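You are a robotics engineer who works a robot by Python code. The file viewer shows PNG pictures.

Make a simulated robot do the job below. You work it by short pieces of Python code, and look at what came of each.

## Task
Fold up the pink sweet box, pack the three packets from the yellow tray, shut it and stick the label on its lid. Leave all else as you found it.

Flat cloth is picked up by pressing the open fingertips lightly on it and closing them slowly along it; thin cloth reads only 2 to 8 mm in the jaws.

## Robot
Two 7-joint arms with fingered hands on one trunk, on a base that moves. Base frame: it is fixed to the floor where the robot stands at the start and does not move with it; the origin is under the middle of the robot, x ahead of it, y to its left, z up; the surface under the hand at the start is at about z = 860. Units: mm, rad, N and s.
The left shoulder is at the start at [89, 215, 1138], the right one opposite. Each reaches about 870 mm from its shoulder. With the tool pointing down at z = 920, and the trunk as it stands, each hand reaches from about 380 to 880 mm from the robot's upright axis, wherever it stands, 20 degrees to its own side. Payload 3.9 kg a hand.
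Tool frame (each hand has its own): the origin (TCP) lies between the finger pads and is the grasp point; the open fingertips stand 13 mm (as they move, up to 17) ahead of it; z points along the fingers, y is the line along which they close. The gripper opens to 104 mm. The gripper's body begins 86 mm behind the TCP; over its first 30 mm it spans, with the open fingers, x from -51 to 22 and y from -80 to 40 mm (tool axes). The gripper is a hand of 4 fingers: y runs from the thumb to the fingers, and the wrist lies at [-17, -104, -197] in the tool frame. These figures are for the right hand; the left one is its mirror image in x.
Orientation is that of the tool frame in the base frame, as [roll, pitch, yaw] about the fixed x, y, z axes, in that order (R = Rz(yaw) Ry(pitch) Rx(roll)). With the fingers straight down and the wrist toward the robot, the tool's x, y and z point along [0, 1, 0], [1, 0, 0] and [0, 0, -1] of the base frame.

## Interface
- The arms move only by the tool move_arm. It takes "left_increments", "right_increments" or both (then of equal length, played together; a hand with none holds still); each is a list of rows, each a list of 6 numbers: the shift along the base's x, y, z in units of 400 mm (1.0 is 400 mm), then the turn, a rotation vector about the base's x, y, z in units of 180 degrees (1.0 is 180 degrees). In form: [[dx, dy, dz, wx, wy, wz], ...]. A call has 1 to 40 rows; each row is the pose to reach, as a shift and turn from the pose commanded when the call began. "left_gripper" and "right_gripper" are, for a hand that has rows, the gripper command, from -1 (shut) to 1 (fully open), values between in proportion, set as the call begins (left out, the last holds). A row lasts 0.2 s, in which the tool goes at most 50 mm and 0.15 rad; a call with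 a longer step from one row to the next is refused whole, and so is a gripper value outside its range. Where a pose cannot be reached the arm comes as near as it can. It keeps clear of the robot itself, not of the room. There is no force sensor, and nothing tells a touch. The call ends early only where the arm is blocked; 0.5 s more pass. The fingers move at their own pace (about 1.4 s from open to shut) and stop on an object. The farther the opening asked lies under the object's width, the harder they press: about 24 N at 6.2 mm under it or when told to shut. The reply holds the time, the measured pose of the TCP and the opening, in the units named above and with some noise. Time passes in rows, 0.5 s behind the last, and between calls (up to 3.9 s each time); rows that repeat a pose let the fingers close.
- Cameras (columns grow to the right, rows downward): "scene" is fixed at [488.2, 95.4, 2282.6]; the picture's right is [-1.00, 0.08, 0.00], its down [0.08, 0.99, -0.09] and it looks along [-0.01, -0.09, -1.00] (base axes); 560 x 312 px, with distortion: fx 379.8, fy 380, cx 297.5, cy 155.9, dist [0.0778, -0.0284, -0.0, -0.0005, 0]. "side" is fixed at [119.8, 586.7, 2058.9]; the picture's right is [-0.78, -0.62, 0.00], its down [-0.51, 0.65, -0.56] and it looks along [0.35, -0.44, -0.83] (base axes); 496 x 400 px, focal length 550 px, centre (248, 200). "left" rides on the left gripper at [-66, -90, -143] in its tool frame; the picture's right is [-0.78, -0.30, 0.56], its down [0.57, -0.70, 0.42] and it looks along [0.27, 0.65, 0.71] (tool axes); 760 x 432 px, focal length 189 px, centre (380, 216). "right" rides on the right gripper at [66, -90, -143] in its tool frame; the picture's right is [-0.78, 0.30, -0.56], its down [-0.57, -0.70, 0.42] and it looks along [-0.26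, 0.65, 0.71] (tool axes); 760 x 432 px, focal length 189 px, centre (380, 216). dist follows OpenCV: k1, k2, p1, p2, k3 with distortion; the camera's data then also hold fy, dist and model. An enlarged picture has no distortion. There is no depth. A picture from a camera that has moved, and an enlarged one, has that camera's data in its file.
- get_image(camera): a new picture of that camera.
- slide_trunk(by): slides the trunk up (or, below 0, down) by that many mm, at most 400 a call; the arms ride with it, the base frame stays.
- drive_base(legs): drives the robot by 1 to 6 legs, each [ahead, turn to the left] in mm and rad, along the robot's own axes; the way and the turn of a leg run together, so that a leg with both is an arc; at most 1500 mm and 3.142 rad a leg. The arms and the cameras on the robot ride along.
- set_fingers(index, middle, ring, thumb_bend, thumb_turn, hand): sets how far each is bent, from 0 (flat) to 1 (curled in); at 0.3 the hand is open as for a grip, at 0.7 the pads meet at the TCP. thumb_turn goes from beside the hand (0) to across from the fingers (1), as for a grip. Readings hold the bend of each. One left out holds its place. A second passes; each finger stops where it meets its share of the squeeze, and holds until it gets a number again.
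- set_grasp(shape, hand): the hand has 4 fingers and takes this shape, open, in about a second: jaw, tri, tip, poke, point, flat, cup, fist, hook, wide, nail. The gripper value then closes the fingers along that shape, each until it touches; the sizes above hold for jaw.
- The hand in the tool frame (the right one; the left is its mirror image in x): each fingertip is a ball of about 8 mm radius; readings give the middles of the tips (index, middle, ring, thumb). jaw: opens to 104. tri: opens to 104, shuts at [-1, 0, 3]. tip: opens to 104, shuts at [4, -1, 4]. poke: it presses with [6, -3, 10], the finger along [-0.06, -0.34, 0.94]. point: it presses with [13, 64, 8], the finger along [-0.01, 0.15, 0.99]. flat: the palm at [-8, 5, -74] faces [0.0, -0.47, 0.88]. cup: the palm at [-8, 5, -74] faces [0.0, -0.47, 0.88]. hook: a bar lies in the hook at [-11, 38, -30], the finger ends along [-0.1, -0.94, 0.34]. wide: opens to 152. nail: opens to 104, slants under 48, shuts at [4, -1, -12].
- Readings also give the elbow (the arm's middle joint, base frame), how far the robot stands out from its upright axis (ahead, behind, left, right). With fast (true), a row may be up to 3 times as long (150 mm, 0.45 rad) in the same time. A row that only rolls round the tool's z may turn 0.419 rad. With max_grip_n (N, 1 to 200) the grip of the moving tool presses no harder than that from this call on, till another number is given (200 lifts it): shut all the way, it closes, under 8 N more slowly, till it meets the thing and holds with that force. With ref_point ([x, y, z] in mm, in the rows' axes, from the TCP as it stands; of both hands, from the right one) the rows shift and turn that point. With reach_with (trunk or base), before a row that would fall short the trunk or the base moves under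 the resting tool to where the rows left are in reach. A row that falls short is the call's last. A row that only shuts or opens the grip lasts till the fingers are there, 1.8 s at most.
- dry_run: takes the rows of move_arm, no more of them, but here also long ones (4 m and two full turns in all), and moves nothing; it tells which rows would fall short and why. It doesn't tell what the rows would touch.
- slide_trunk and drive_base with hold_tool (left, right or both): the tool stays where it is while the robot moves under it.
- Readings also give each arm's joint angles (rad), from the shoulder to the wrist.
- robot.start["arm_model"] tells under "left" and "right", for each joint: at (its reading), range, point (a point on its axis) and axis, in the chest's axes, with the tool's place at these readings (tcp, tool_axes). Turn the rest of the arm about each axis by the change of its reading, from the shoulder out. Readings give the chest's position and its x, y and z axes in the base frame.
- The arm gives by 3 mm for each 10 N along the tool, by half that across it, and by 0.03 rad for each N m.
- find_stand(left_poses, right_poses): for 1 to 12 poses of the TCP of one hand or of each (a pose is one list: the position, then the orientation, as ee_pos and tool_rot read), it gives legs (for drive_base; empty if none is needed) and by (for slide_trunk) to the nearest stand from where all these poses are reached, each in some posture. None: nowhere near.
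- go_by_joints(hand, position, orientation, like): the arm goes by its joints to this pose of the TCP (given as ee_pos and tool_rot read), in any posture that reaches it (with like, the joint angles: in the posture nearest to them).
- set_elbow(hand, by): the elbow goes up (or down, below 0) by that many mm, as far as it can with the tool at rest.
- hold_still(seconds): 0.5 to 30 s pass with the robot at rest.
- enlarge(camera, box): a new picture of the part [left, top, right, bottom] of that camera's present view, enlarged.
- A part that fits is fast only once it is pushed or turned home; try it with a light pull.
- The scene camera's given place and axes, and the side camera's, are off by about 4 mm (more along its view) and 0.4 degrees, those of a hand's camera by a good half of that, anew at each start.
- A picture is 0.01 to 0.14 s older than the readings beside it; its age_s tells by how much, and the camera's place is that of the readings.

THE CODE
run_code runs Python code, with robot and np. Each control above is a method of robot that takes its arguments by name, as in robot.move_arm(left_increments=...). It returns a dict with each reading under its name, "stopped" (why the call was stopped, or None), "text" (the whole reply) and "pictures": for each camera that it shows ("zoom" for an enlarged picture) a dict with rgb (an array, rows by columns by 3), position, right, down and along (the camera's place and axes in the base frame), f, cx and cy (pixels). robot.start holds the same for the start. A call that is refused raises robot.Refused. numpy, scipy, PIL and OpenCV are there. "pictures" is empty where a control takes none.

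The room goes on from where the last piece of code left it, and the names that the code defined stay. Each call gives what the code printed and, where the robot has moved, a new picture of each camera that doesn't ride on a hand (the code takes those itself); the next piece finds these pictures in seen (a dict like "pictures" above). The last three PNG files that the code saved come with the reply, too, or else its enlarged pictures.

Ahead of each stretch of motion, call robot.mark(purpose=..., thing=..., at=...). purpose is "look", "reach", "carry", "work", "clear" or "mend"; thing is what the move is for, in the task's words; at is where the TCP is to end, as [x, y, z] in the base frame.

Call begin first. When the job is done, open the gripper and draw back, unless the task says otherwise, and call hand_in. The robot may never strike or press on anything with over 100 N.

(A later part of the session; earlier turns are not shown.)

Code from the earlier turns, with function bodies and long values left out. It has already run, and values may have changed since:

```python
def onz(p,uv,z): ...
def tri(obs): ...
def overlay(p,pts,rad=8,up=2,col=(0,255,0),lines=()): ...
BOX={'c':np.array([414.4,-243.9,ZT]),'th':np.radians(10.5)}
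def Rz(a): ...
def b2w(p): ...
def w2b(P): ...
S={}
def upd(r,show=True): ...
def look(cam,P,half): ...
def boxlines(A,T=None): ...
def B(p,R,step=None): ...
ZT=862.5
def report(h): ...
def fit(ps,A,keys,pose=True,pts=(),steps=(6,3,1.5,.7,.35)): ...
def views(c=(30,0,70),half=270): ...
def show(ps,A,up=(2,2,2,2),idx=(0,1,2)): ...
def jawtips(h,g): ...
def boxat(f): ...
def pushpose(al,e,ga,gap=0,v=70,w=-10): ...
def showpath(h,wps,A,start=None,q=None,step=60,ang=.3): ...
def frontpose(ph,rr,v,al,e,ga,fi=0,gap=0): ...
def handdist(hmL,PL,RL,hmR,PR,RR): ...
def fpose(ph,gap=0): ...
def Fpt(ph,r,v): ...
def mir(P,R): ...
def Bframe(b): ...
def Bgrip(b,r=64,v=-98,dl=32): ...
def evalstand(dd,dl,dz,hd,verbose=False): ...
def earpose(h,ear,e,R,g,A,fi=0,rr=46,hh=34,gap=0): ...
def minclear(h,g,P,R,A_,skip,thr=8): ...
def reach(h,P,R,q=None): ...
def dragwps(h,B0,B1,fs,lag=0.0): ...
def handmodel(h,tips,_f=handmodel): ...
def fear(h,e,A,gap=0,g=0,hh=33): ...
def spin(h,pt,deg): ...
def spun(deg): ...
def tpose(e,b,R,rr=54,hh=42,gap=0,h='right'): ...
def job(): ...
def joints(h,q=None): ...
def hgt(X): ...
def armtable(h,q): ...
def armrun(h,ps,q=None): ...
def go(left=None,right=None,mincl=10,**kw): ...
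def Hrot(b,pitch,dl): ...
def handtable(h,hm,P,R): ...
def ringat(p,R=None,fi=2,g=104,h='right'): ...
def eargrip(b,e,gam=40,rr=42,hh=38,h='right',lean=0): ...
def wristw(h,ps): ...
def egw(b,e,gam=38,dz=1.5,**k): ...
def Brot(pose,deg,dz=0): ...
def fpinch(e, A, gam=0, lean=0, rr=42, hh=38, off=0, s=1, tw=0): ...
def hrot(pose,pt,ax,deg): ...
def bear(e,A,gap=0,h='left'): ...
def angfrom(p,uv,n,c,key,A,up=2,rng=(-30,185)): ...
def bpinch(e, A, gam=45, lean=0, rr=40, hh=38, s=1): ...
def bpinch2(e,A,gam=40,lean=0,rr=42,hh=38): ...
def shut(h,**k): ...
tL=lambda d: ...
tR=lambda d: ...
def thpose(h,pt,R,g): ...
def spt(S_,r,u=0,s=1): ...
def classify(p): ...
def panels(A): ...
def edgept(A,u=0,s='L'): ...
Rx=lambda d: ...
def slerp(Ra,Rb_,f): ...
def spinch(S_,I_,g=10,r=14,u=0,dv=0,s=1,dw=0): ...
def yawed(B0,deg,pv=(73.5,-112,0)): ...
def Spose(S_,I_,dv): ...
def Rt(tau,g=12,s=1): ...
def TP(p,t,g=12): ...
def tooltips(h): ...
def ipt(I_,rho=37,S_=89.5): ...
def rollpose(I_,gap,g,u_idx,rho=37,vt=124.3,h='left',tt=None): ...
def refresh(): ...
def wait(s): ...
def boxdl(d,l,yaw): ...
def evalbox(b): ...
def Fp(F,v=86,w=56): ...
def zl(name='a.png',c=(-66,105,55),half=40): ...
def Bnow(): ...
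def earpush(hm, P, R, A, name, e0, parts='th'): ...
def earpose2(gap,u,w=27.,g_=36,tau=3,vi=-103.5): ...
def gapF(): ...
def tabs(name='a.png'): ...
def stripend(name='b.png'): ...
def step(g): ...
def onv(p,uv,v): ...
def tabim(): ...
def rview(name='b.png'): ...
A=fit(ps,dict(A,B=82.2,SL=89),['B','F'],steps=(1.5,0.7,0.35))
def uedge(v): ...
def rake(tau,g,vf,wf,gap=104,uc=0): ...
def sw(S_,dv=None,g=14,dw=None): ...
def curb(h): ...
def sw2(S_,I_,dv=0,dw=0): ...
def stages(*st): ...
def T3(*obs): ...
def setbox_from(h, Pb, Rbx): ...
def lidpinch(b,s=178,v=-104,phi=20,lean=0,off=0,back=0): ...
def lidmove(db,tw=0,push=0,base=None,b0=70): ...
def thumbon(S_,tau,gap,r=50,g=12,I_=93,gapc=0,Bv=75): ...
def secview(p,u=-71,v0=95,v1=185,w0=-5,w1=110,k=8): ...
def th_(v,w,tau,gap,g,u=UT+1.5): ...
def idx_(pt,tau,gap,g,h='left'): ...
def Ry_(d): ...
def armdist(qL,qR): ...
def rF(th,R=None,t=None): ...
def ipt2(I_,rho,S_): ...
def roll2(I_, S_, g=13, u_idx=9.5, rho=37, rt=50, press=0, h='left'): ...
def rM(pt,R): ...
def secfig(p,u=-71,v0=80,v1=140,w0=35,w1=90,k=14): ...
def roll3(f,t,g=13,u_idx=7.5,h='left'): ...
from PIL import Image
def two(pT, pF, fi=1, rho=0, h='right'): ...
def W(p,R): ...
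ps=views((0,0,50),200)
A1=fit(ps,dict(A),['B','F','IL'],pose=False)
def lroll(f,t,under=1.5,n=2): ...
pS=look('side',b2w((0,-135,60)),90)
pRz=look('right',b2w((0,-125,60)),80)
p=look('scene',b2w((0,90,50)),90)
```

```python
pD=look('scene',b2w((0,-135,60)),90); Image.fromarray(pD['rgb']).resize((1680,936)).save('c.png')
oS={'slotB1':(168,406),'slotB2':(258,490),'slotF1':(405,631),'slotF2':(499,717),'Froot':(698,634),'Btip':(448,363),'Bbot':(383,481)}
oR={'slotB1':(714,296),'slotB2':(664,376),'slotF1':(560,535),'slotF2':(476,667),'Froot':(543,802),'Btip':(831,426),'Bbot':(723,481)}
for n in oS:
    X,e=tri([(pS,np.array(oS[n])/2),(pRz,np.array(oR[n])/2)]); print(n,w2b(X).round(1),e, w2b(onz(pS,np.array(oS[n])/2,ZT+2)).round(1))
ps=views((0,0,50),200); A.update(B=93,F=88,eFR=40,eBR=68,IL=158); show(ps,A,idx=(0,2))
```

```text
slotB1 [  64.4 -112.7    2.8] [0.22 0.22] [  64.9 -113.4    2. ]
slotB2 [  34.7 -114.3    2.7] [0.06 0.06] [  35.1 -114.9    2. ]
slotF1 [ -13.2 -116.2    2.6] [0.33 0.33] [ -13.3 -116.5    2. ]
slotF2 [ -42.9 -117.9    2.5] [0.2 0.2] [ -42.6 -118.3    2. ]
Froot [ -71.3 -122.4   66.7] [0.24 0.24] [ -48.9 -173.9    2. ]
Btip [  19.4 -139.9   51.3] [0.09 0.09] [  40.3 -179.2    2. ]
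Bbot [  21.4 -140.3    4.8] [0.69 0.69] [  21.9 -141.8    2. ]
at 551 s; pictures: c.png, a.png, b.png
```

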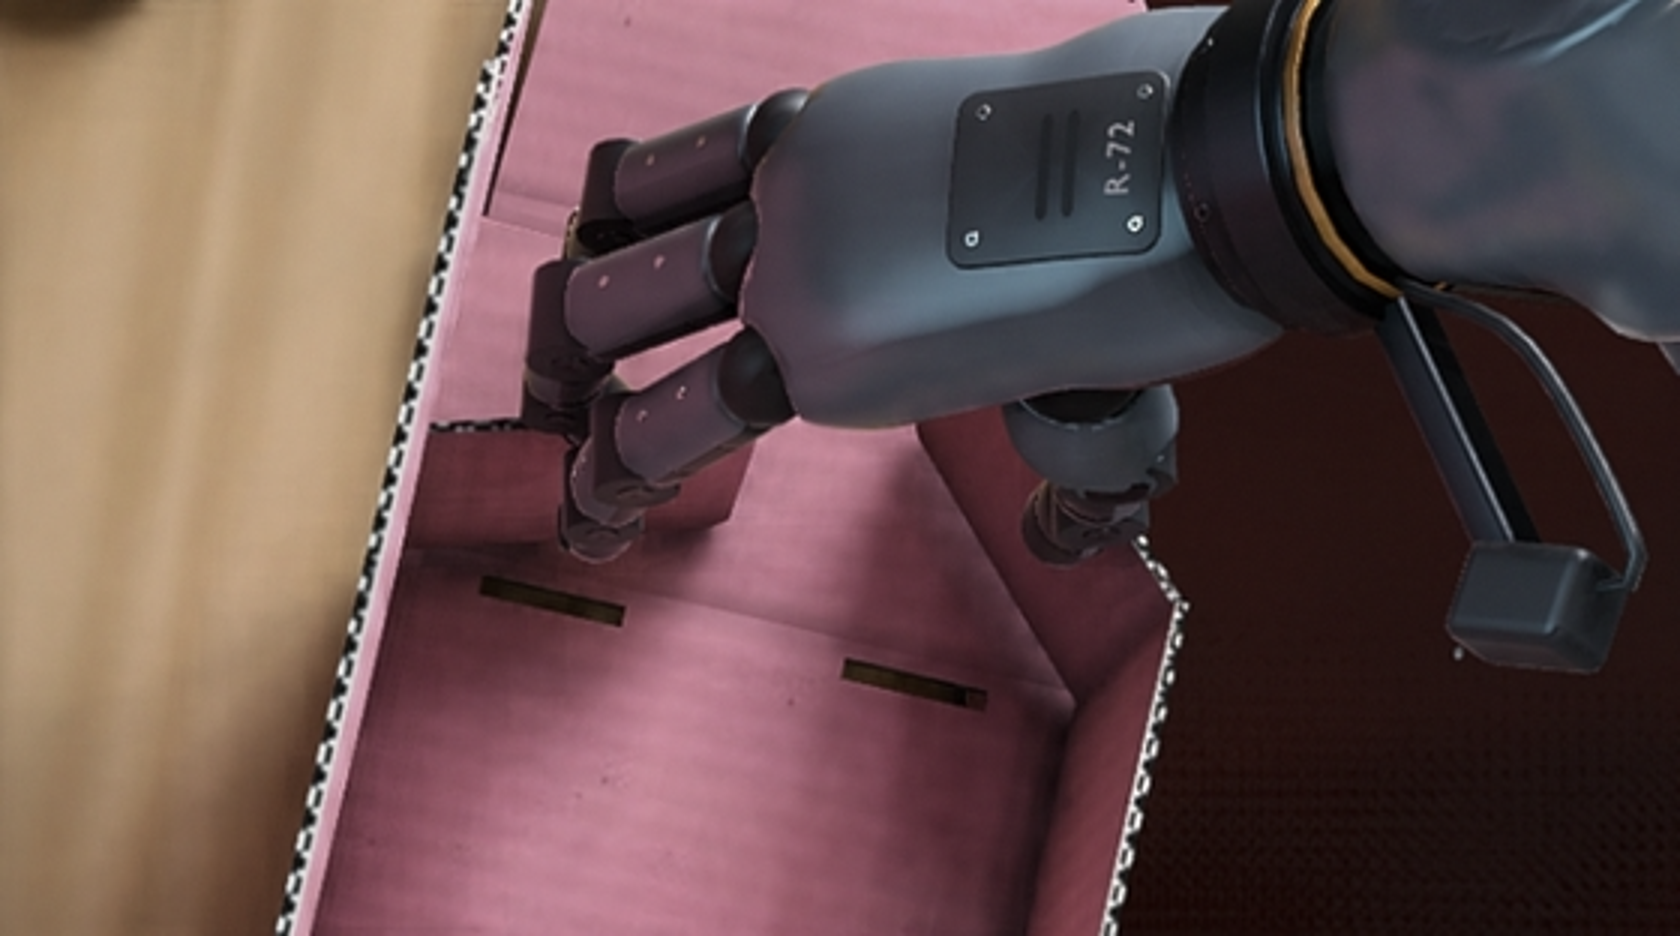

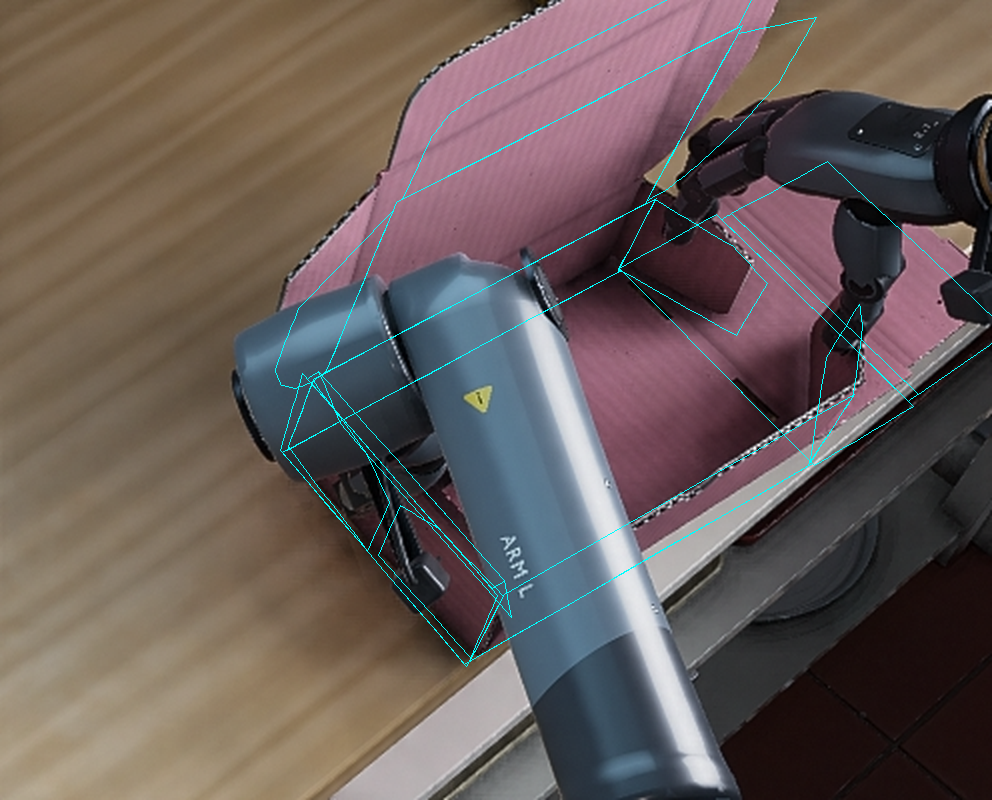

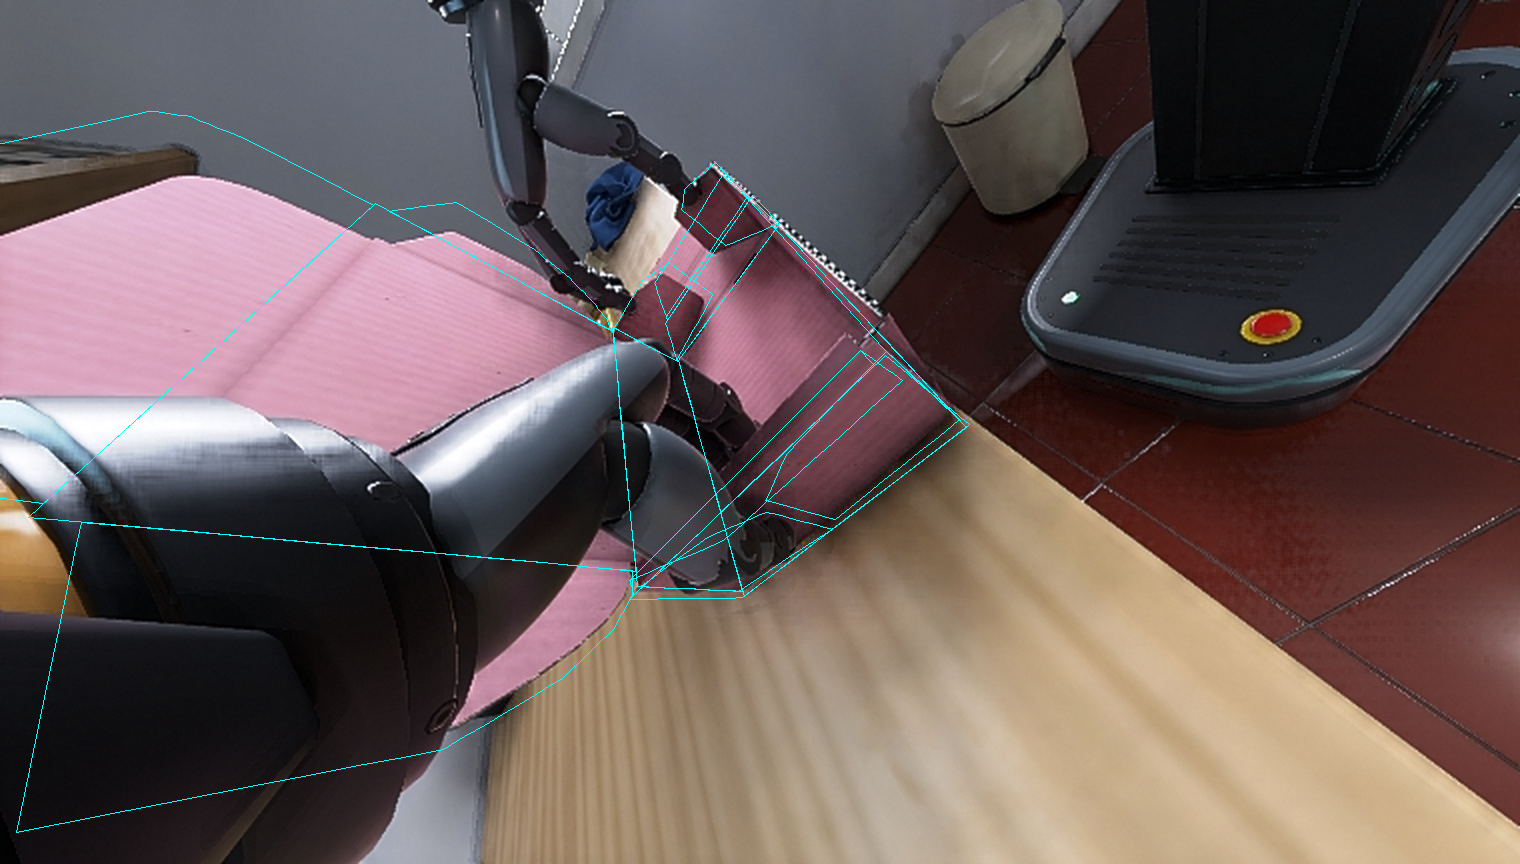

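```python
c=b2w((5.2,-1.1,0)); BOX['c']=c; BOX['th']=BOX['th']+np.radians(2.77)
A.update(B=91,F=83,eFR=42,eBR=70,IL=158,SR=3)
pL=look('left',b2w((-40,110,35)),60); pRl=look('right',b2w((0,100,35)),100)
overlay(pL,[],up=2,lines=boxlines(A)).save('a.png'); overlay(pRl,[],up=2,lines=boxlines(A)).save('b.png'); overlay(ps[0],[],up=2,lines=boxlines(A)).save('c.png')
report('left'); report('right')
```

```text
left tcp [ 13.9 100.9  33.3] err [-0.3 -0.9  1.9] [-0.8 -0.1 -0.1] gap 21.6 tips [[4.8, 82.1, 27.4], [25.4, 82.4, 32.3], [43.1, 84.1, 40.0], [14.8, 118.8, 31.3]] q [ 0.69  0.7  -0.73  1.57  1.51 -1.24 -1.35]
right tcp [ -11.3 -122.8   72.5] err [1.3 0.8 7.3] [ 0.3 -1.8 -0. ] gap 79.1 tips [[32.8, -105.6, 70.8], [38.1, -127.6, 70.9], [38.4, -150.8, 75.6], [-58.3, -128.5, 66.1]] q [ 0.16  0.56 -0.8   2.2  -0.14 -1.57  1.13]
at 551 s; pictures: a.png, b.png, c.png
```

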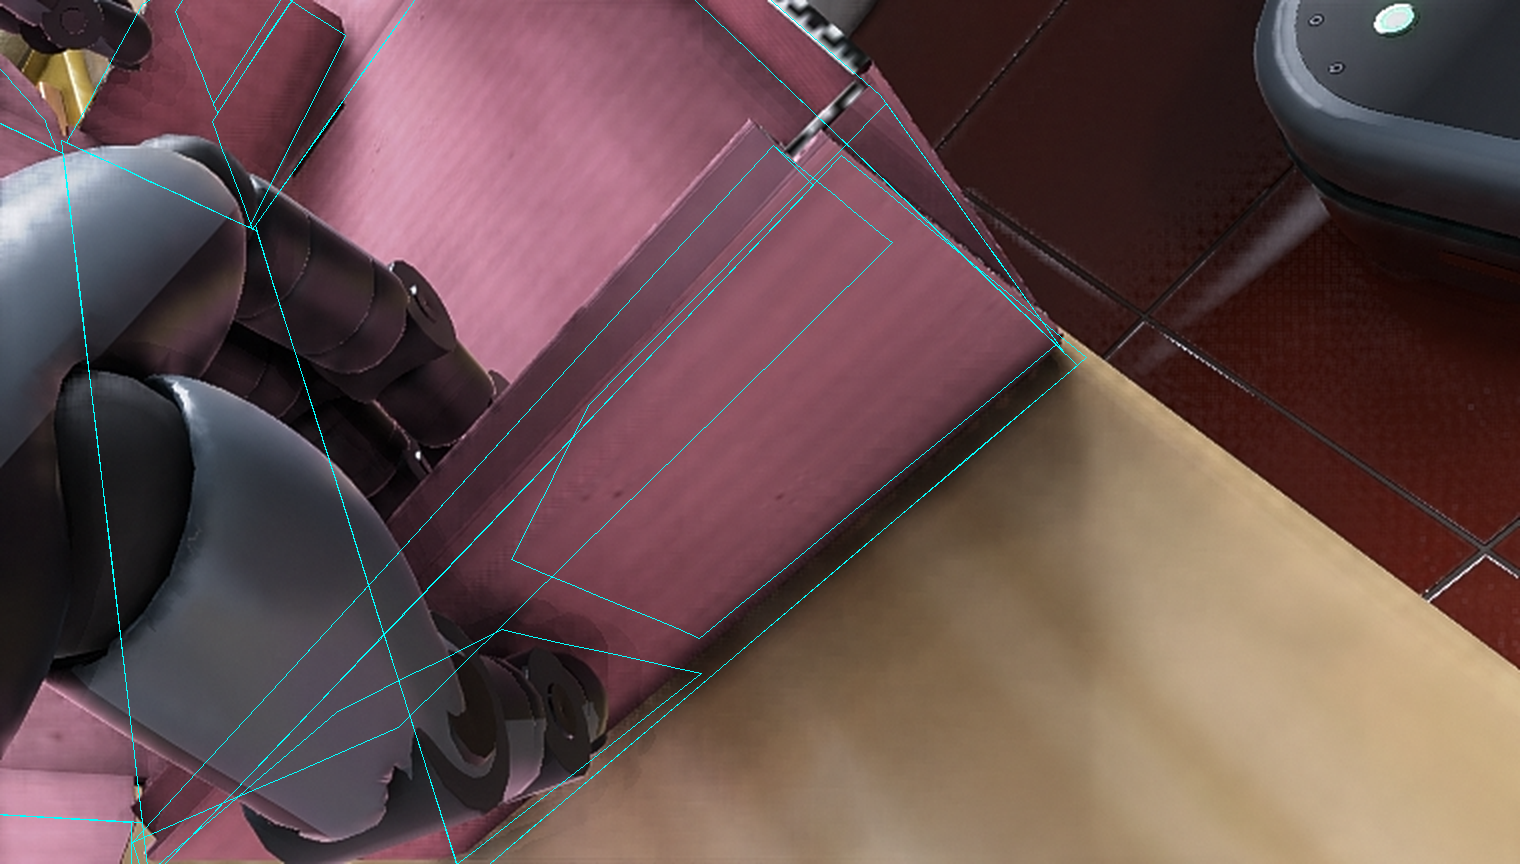

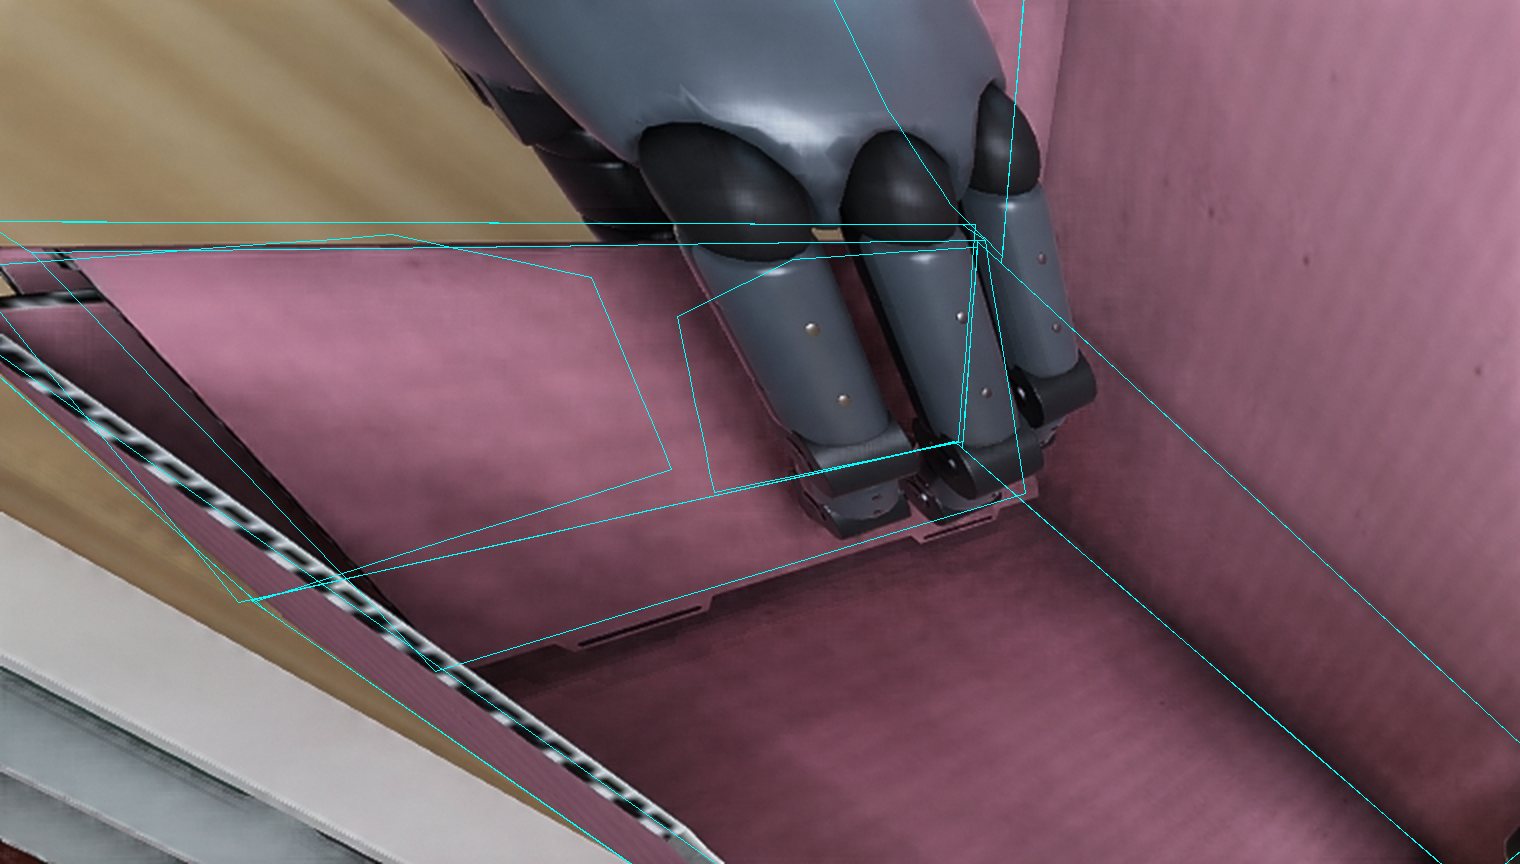

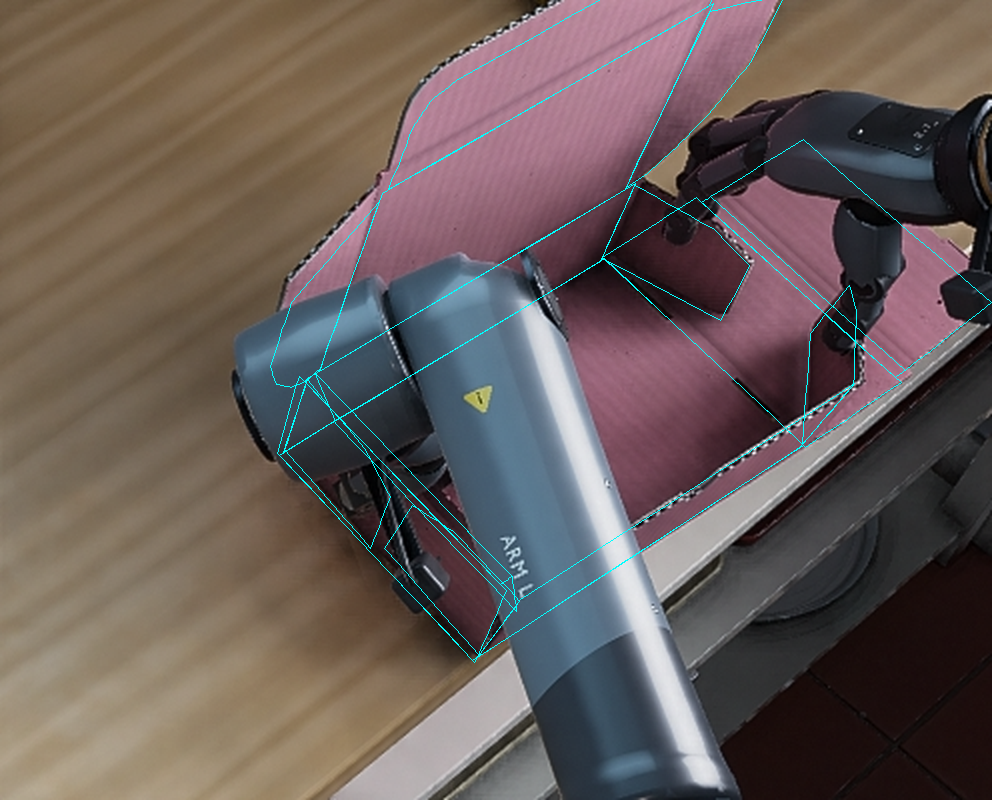

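```python
robot.mark(purpose='mend',thing='front wall of the box',at=b2w((-12,-118,75)).tolist())
P0,R0=curb('right'); tm=jawtips('right',77)[1]; piv=P0+R0@tm; print(piv)
Pa,Ra=hrot((P0,R0),piv,(0,1,0),7); Pa2,Ra2=hrot((Pa,Ra),piv,(0,0,1),-9)
print((Pa2+Ra2@jawtips('right',77)[3]).round(1))
r=go(right=[B(Pa,Ra),B(Pa2,Ra2)])
upd(robot.set_fingers(hand='right',thumb_bend=0.08),False); report('right'); print(S['right_fingertips'],S['right_bend'])
pS=look('side',b2w((-20,-125,60)),100); Image.fromarray(pS['rgb']).resize((992,800)).save('b.png')
```

```text
[  34.59 -128.22   62.  ]
[ -57.3 -115.    73.4]
right arm over table 612 margin 0.26
t 552.2 rows 3
right tcp [  -8.8 -117.2   77.6] err [ 1.8 -0.9  6.6] [-0.  -1.5 -0.2] gap 76.4 tips [[36.9, -107.2, 70.2], [33.5, -129.5, 70.4], [37.4, -152.7, 73.3], [-56.5, -115.3, 77.3]] q [ 0.23  0.44 -0.74  2.13 -0.05 -1.75  1.19]
right tcp [  -9.5 -116.7   77.7] err [ 1.1 -0.4  6.7] [-0.  -1.3 -0.2] gap 106.7 tips [[36.2, -106.7, 70.2], [31.7, -129.2, 70.7], [36.7, -152.2, 73.3], [-83.3, -116.7, 87.8]] q [ 0.23  0.44 -0.74  2.13 -0.05 -1.75  1.19]
[[11.4, 45.8, 4.4], [-11.2, 42.0, 3.9], [-34.0, 47.5, 0.6], [-2.2, -74.3, -4.9]] [0.4, 0.44, 0.4, 0.08, 0.99]
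at 554 s; pictures: scene, side, b.png
```

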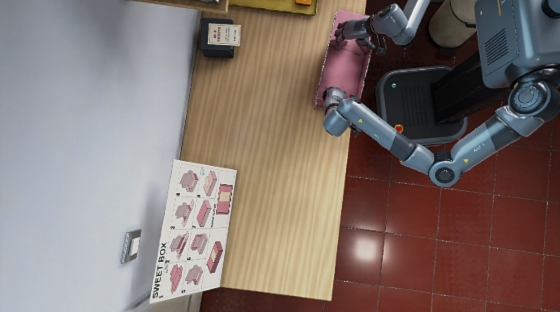

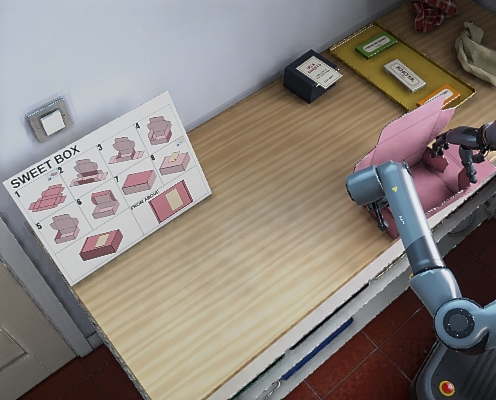

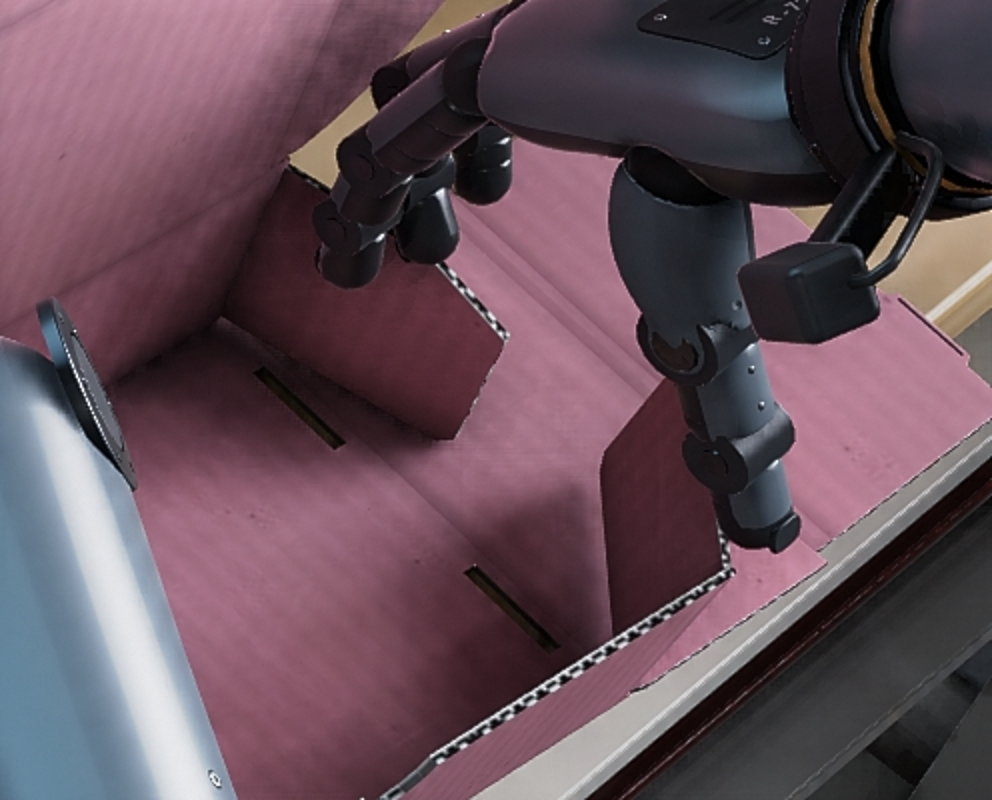

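```python
P0,R0=curb('right'); dy=-R0[:,1]*11; dy[2]=-1.0
r=go(right=[B(P0+dy*0.1,R0),B(P0+dy*0.55,R0),B(P0+dy,R0)],rg=90)
upd(robot.set_fingers(hand='right',thumb_bend=0.04),False); report('right'); print(S['right_fingertips'],S['right_bend'])
pS=look('side',b2w((-20,-125,60)),100); Image.fromarray(pS['rgb']).resize((992,800)).save('b.png')
```

```text
right arm over table 607 margin 0.25
t 554.6 rows 3
right tcp [ -22.6 -116.2   77.2] err [-1.  -0.2  7.3] [-0.1 -1.5 -0.4] gap 89.5 tips [[29.9, -106.3, 69.4], [32.0, -128.4, 69.9], [28.2, -151.4, 73.1], [-76.6, -113.8, 77.8]] q [ 0.21  0.44 -0.77  2.15 -0.08 -1.77  1.21]
right tcp [ -22.6 -116.1   77.1] err [-1.  -0.1  7.1] [-0.3 -1.7 -0.5] gap 111.3 tips [[29.9, -106.3, 69.5], [32.0, -128.4, 70.0], [28.2, -151.4, 73.3], [-95.9, -115.4, 86.8]] q [ 0.21  0.44 -0.77  2.15 -0.09 -1.77  1.21]
[[11.7, 52.5, 4.4], [-10.3, 55.3, 3.5], [-33.4, 52.2, 0.2], [-2.0, -73.8, -5.0]] [0.35, 0.34, 0.36, 0.13, 0.98]
at 556 s; pictures: scene, side, b.png
```

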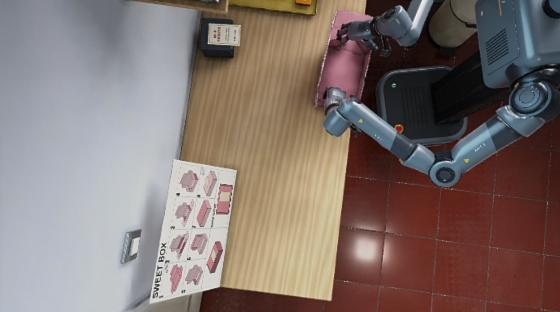

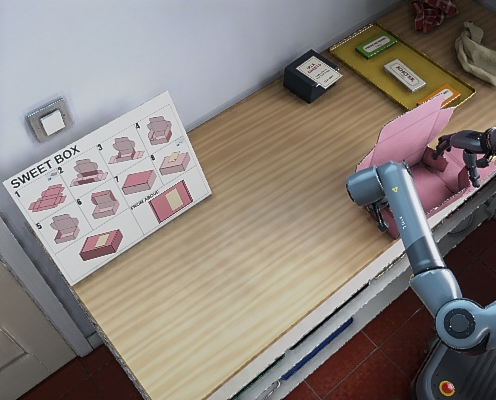

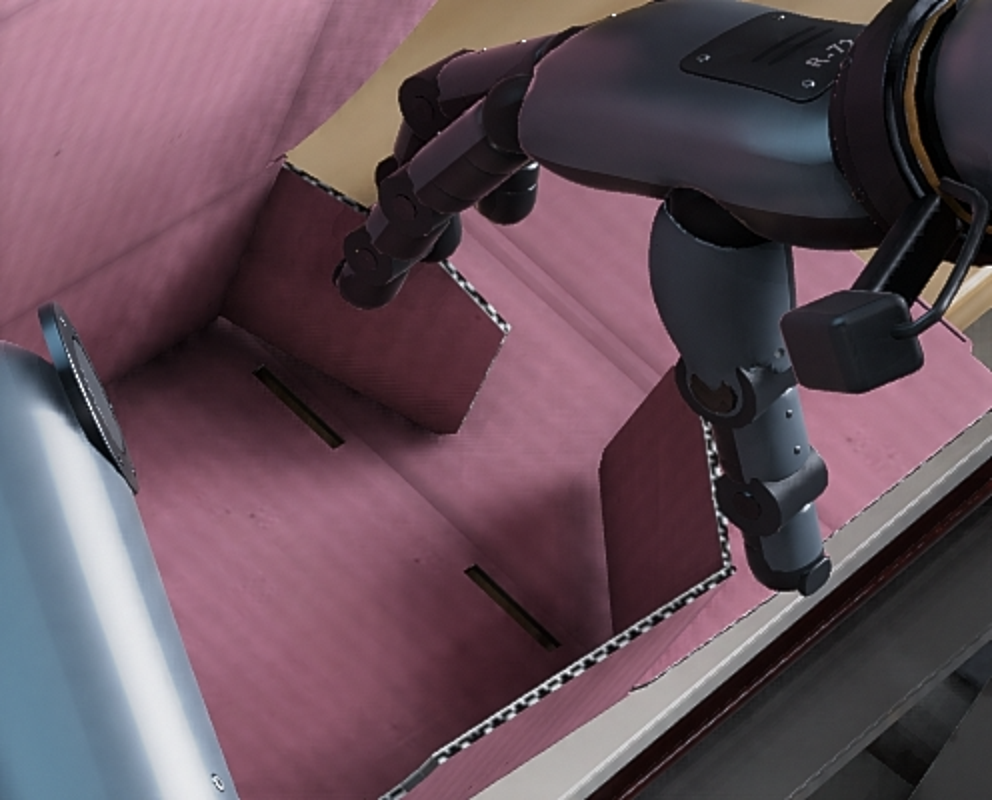

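```python
robot.mark(purpose='work',thing='front wall of the box',at=b2w((-22,-112,66)).tolist())
P0,R0=curb('right'); piv=P0+R0@np.array([-10.5,54,3.5])
Pa,Ra=hrot((P0,R0),piv,(0,0,1),-4); Pa,Ra=hrot((Pa,Ra),piv,(0,1,0),-11.5)
r=go(right=[B(Pa,Ra)],ang=0.1)
upd(robot.set_fingers(hand='right',thumb_bend=0.3),False); report('right'); print(S['right_fingertips'],S['right_bend'])
pS=look('side',b2w((-20,-125,60)),100); Image.fromarray(pS['rgb']).resize((992,800)).save('b.png')
pL=look('left',b2w((-40,110,35)),60); overlay(pL,[],up=2,lines=boxlines(dict(A,F=90))).save('a.png')
pRl=look('right',b2w((0,100,35)),100); Image.fromarray(pRl['rgb']).resize((1520,864)).save('c.png')
```

```text
right arm over table 598 margin 0.3
t 556.6 rows 3
right tcp [ -22.1 -113.9   65.2] err [-0.8 -1.6  5.8] [-0.3 -1.8 -0.4] gap 112.1 tips [[31.4, -107.6, 68.4], [41.2, -131.6, 71.6], [26.0, -152.5, 71.1], [-96.3, -109.2, 59.5]] q [ 0.17  0.48 -0.91  2.12 -0.35 -1.67  1.38]
right tcp [ -21.6 -112.1   58.2] err [-0.3  0.2 -1.2] [-0.   0.2  0.1] gap 93.0 tips [[31.9, -105.4, 59.5], [40.9, -129.3, 61.6], [27.0, -150.3, 62.2], [-75.9, -108.1, 48.6]] q [ 0.16  0.48 -0.9   2.12 -0.32 -1.66  1.37]
[[11.7, 52.5, 4.4], [-11.2, 63.9, 2.7], [-33.4, 52.2, 0.2], [-1.4, -55.1, 3.9]] [0.35, 0.27, 0.36, 0.2, 0.98]
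at 558 s; pictures: scene, side, b.png, a.png, c.png
```

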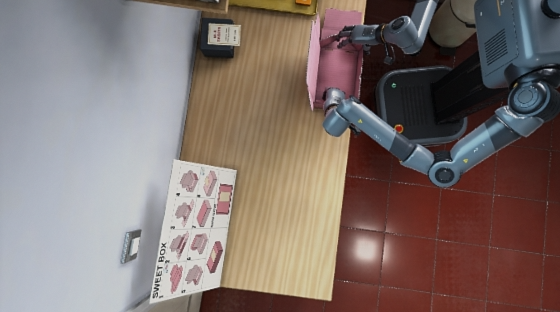

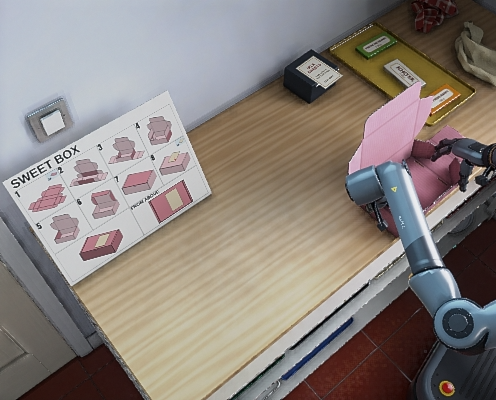

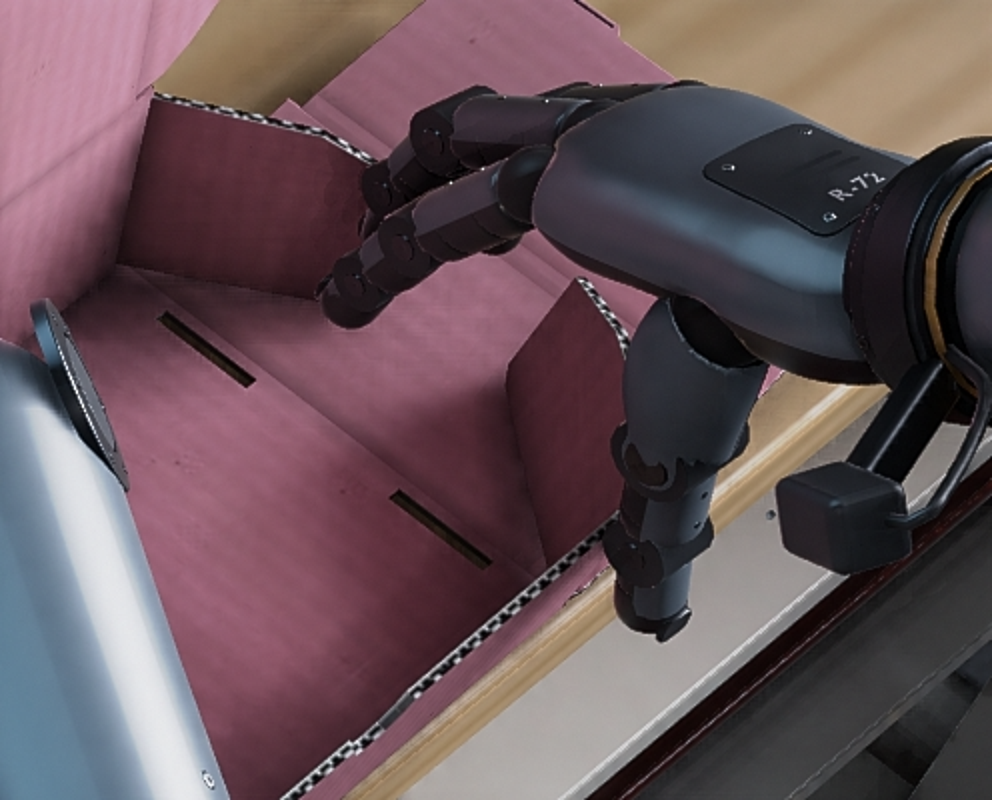

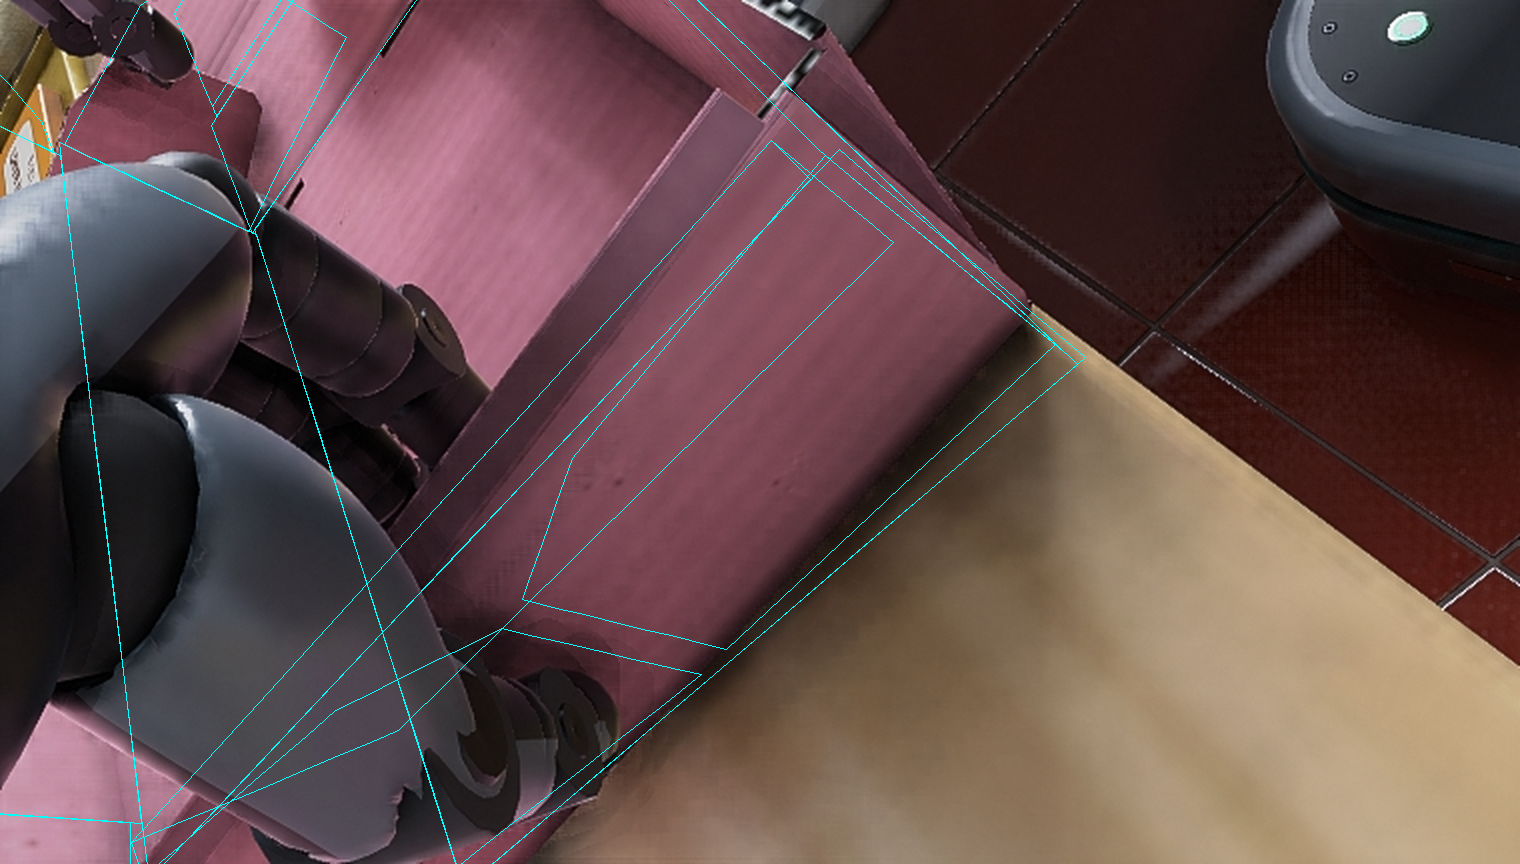

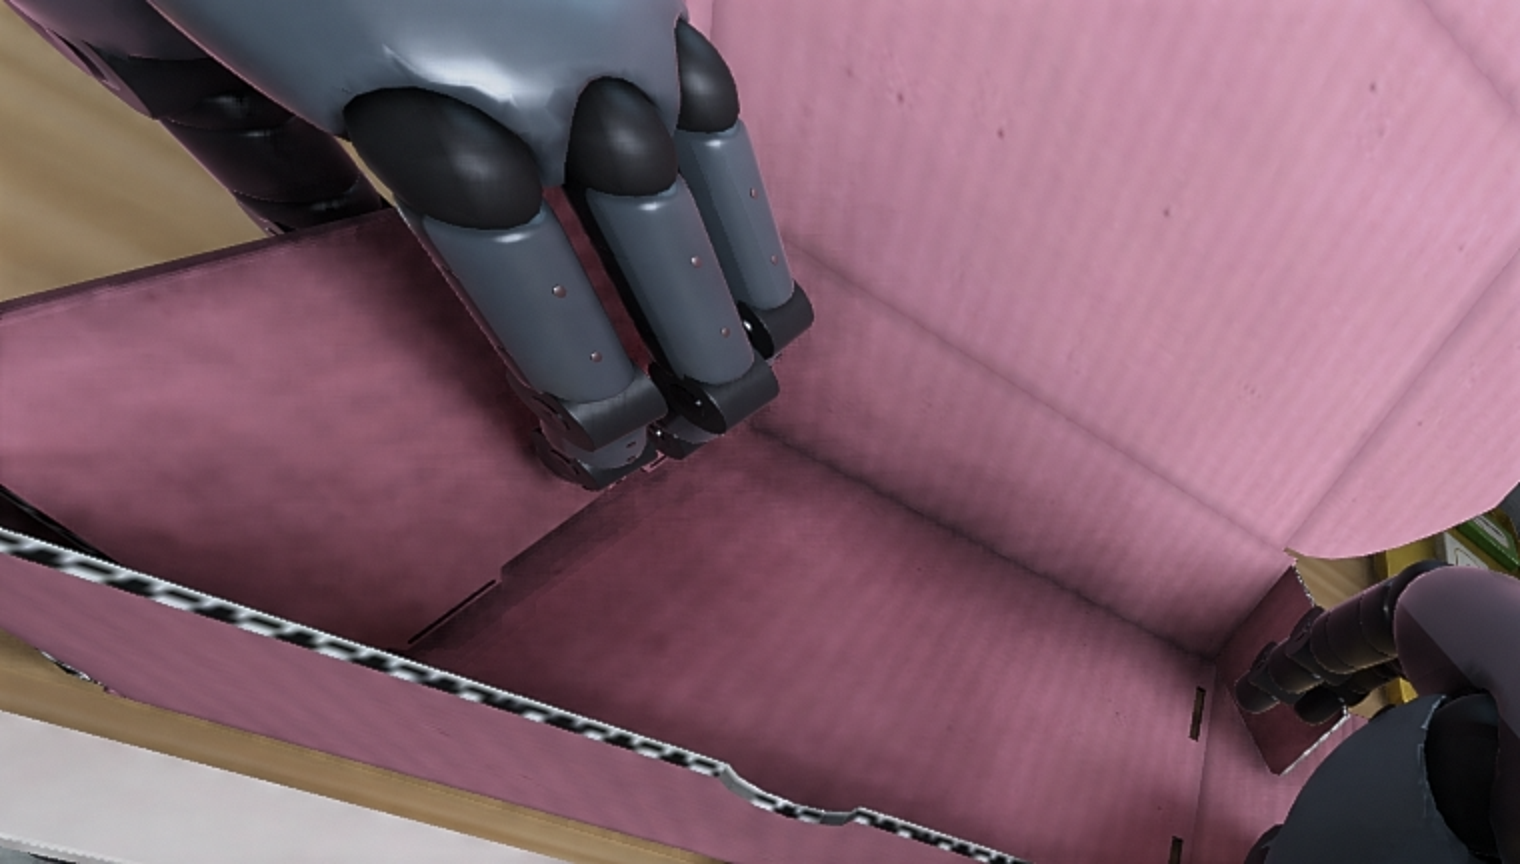

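```python
oS={'slotB1':(163,316),'slotB2':(251,383),'slotF1':(395,493),'slotF2':(487,565)}
X={n:w2b(onz(pS,np.array(v)/2,ZT+2)) for n,v in oS.items()}; print({n:x.round(1) for n,x in X.items()})
mid=np.mean(list(X.values()),0); d=X['slotB1']-X['slotF2']; dth=np.arctan2(d[1],d[0]); print(mid,np.degrees(dth))
c=mid-Rz(dth)@np.array([0,-111.5,0]); c[2]=0
BOX['c']=b2w(c); BOX['th']=BOX['th']+dth; print(BOX,np.degrees(BOX['th']),uedge(112),uedge(0),uedge(-115))
A.update(B=84,F=84,eFR=50,eBR=62,IL=160,SR=14)
ps=views((0,0,50),200); A1=fit(ps,dict(A),['B','F','SR','eFR','eBR'],pose=False,steps=(3,1.5,0.7)); show(ps,A1,idx=(0,1,2)); report('left'); report('right')
```

```text
{'slotB1': array([  81.8, -106.4,    2. ]), 'slotB2': array([  52.1, -110.1,    2. ]), 'slotF1': array([   4.6, -115.9,    2. ]), 'slotF2': array([ -25.5, -119.1,    2. ])}
[  28.27 -112.85    2.  ] 6.733386462318902
{'c': array([ 302.31, -311.99,  862.5 ]), 'th': np.float64(-0.1907926487881208)} -10.931613537681123 -75.80332520340765 -77.30543311048831 -78.84777605079434
{'B': 81.7, 'lid': 1, 'wL': 12, 'wR': 2.0, 'tuck': 0, 'SL': 89.5, 'SR': 11.7, 'F': 81.8, 'eFL': 88, 'eFR': 14.0, 'eBR': 60.5, 'eBL': 88, 'IL': 160, 'roll': 0, 'pitch': 0.0, 'IR': 4, 'rollL': 0} shift [0. 0. 0.] dth 0.0 edge u -77.3
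left tcp [ 12.2 105.1  32.3] err [1.  1.7 0.9] [-0.2  0.1  0.3] gap 21.1 tips [[0.9, 86.9, 26.0], [21.3, 87.2, 31.2], [39.4, 85.8, 38.8], [13.7, 121.6, 29.6]] q [ 0.69  0.7  -0.74  1.57  1.51 -1.24 -1.34]
right tcp [ -49.4 -104.9   58.2] err [-0.3  0.3 -1.2] [-0.   0.2  0.1] gap 93.0 tips [[4.5, -104.5, 59.5], [10.6, -129.3, 61.6], [-5.7, -148.6, 62.2], [-102.9, -94.6, 48.6]] q [ 0.16  0.48 -0.9   2.12 -0.32 -1.66  1.37]
at 558 s; pictures: a.png, b.png, c.png
```

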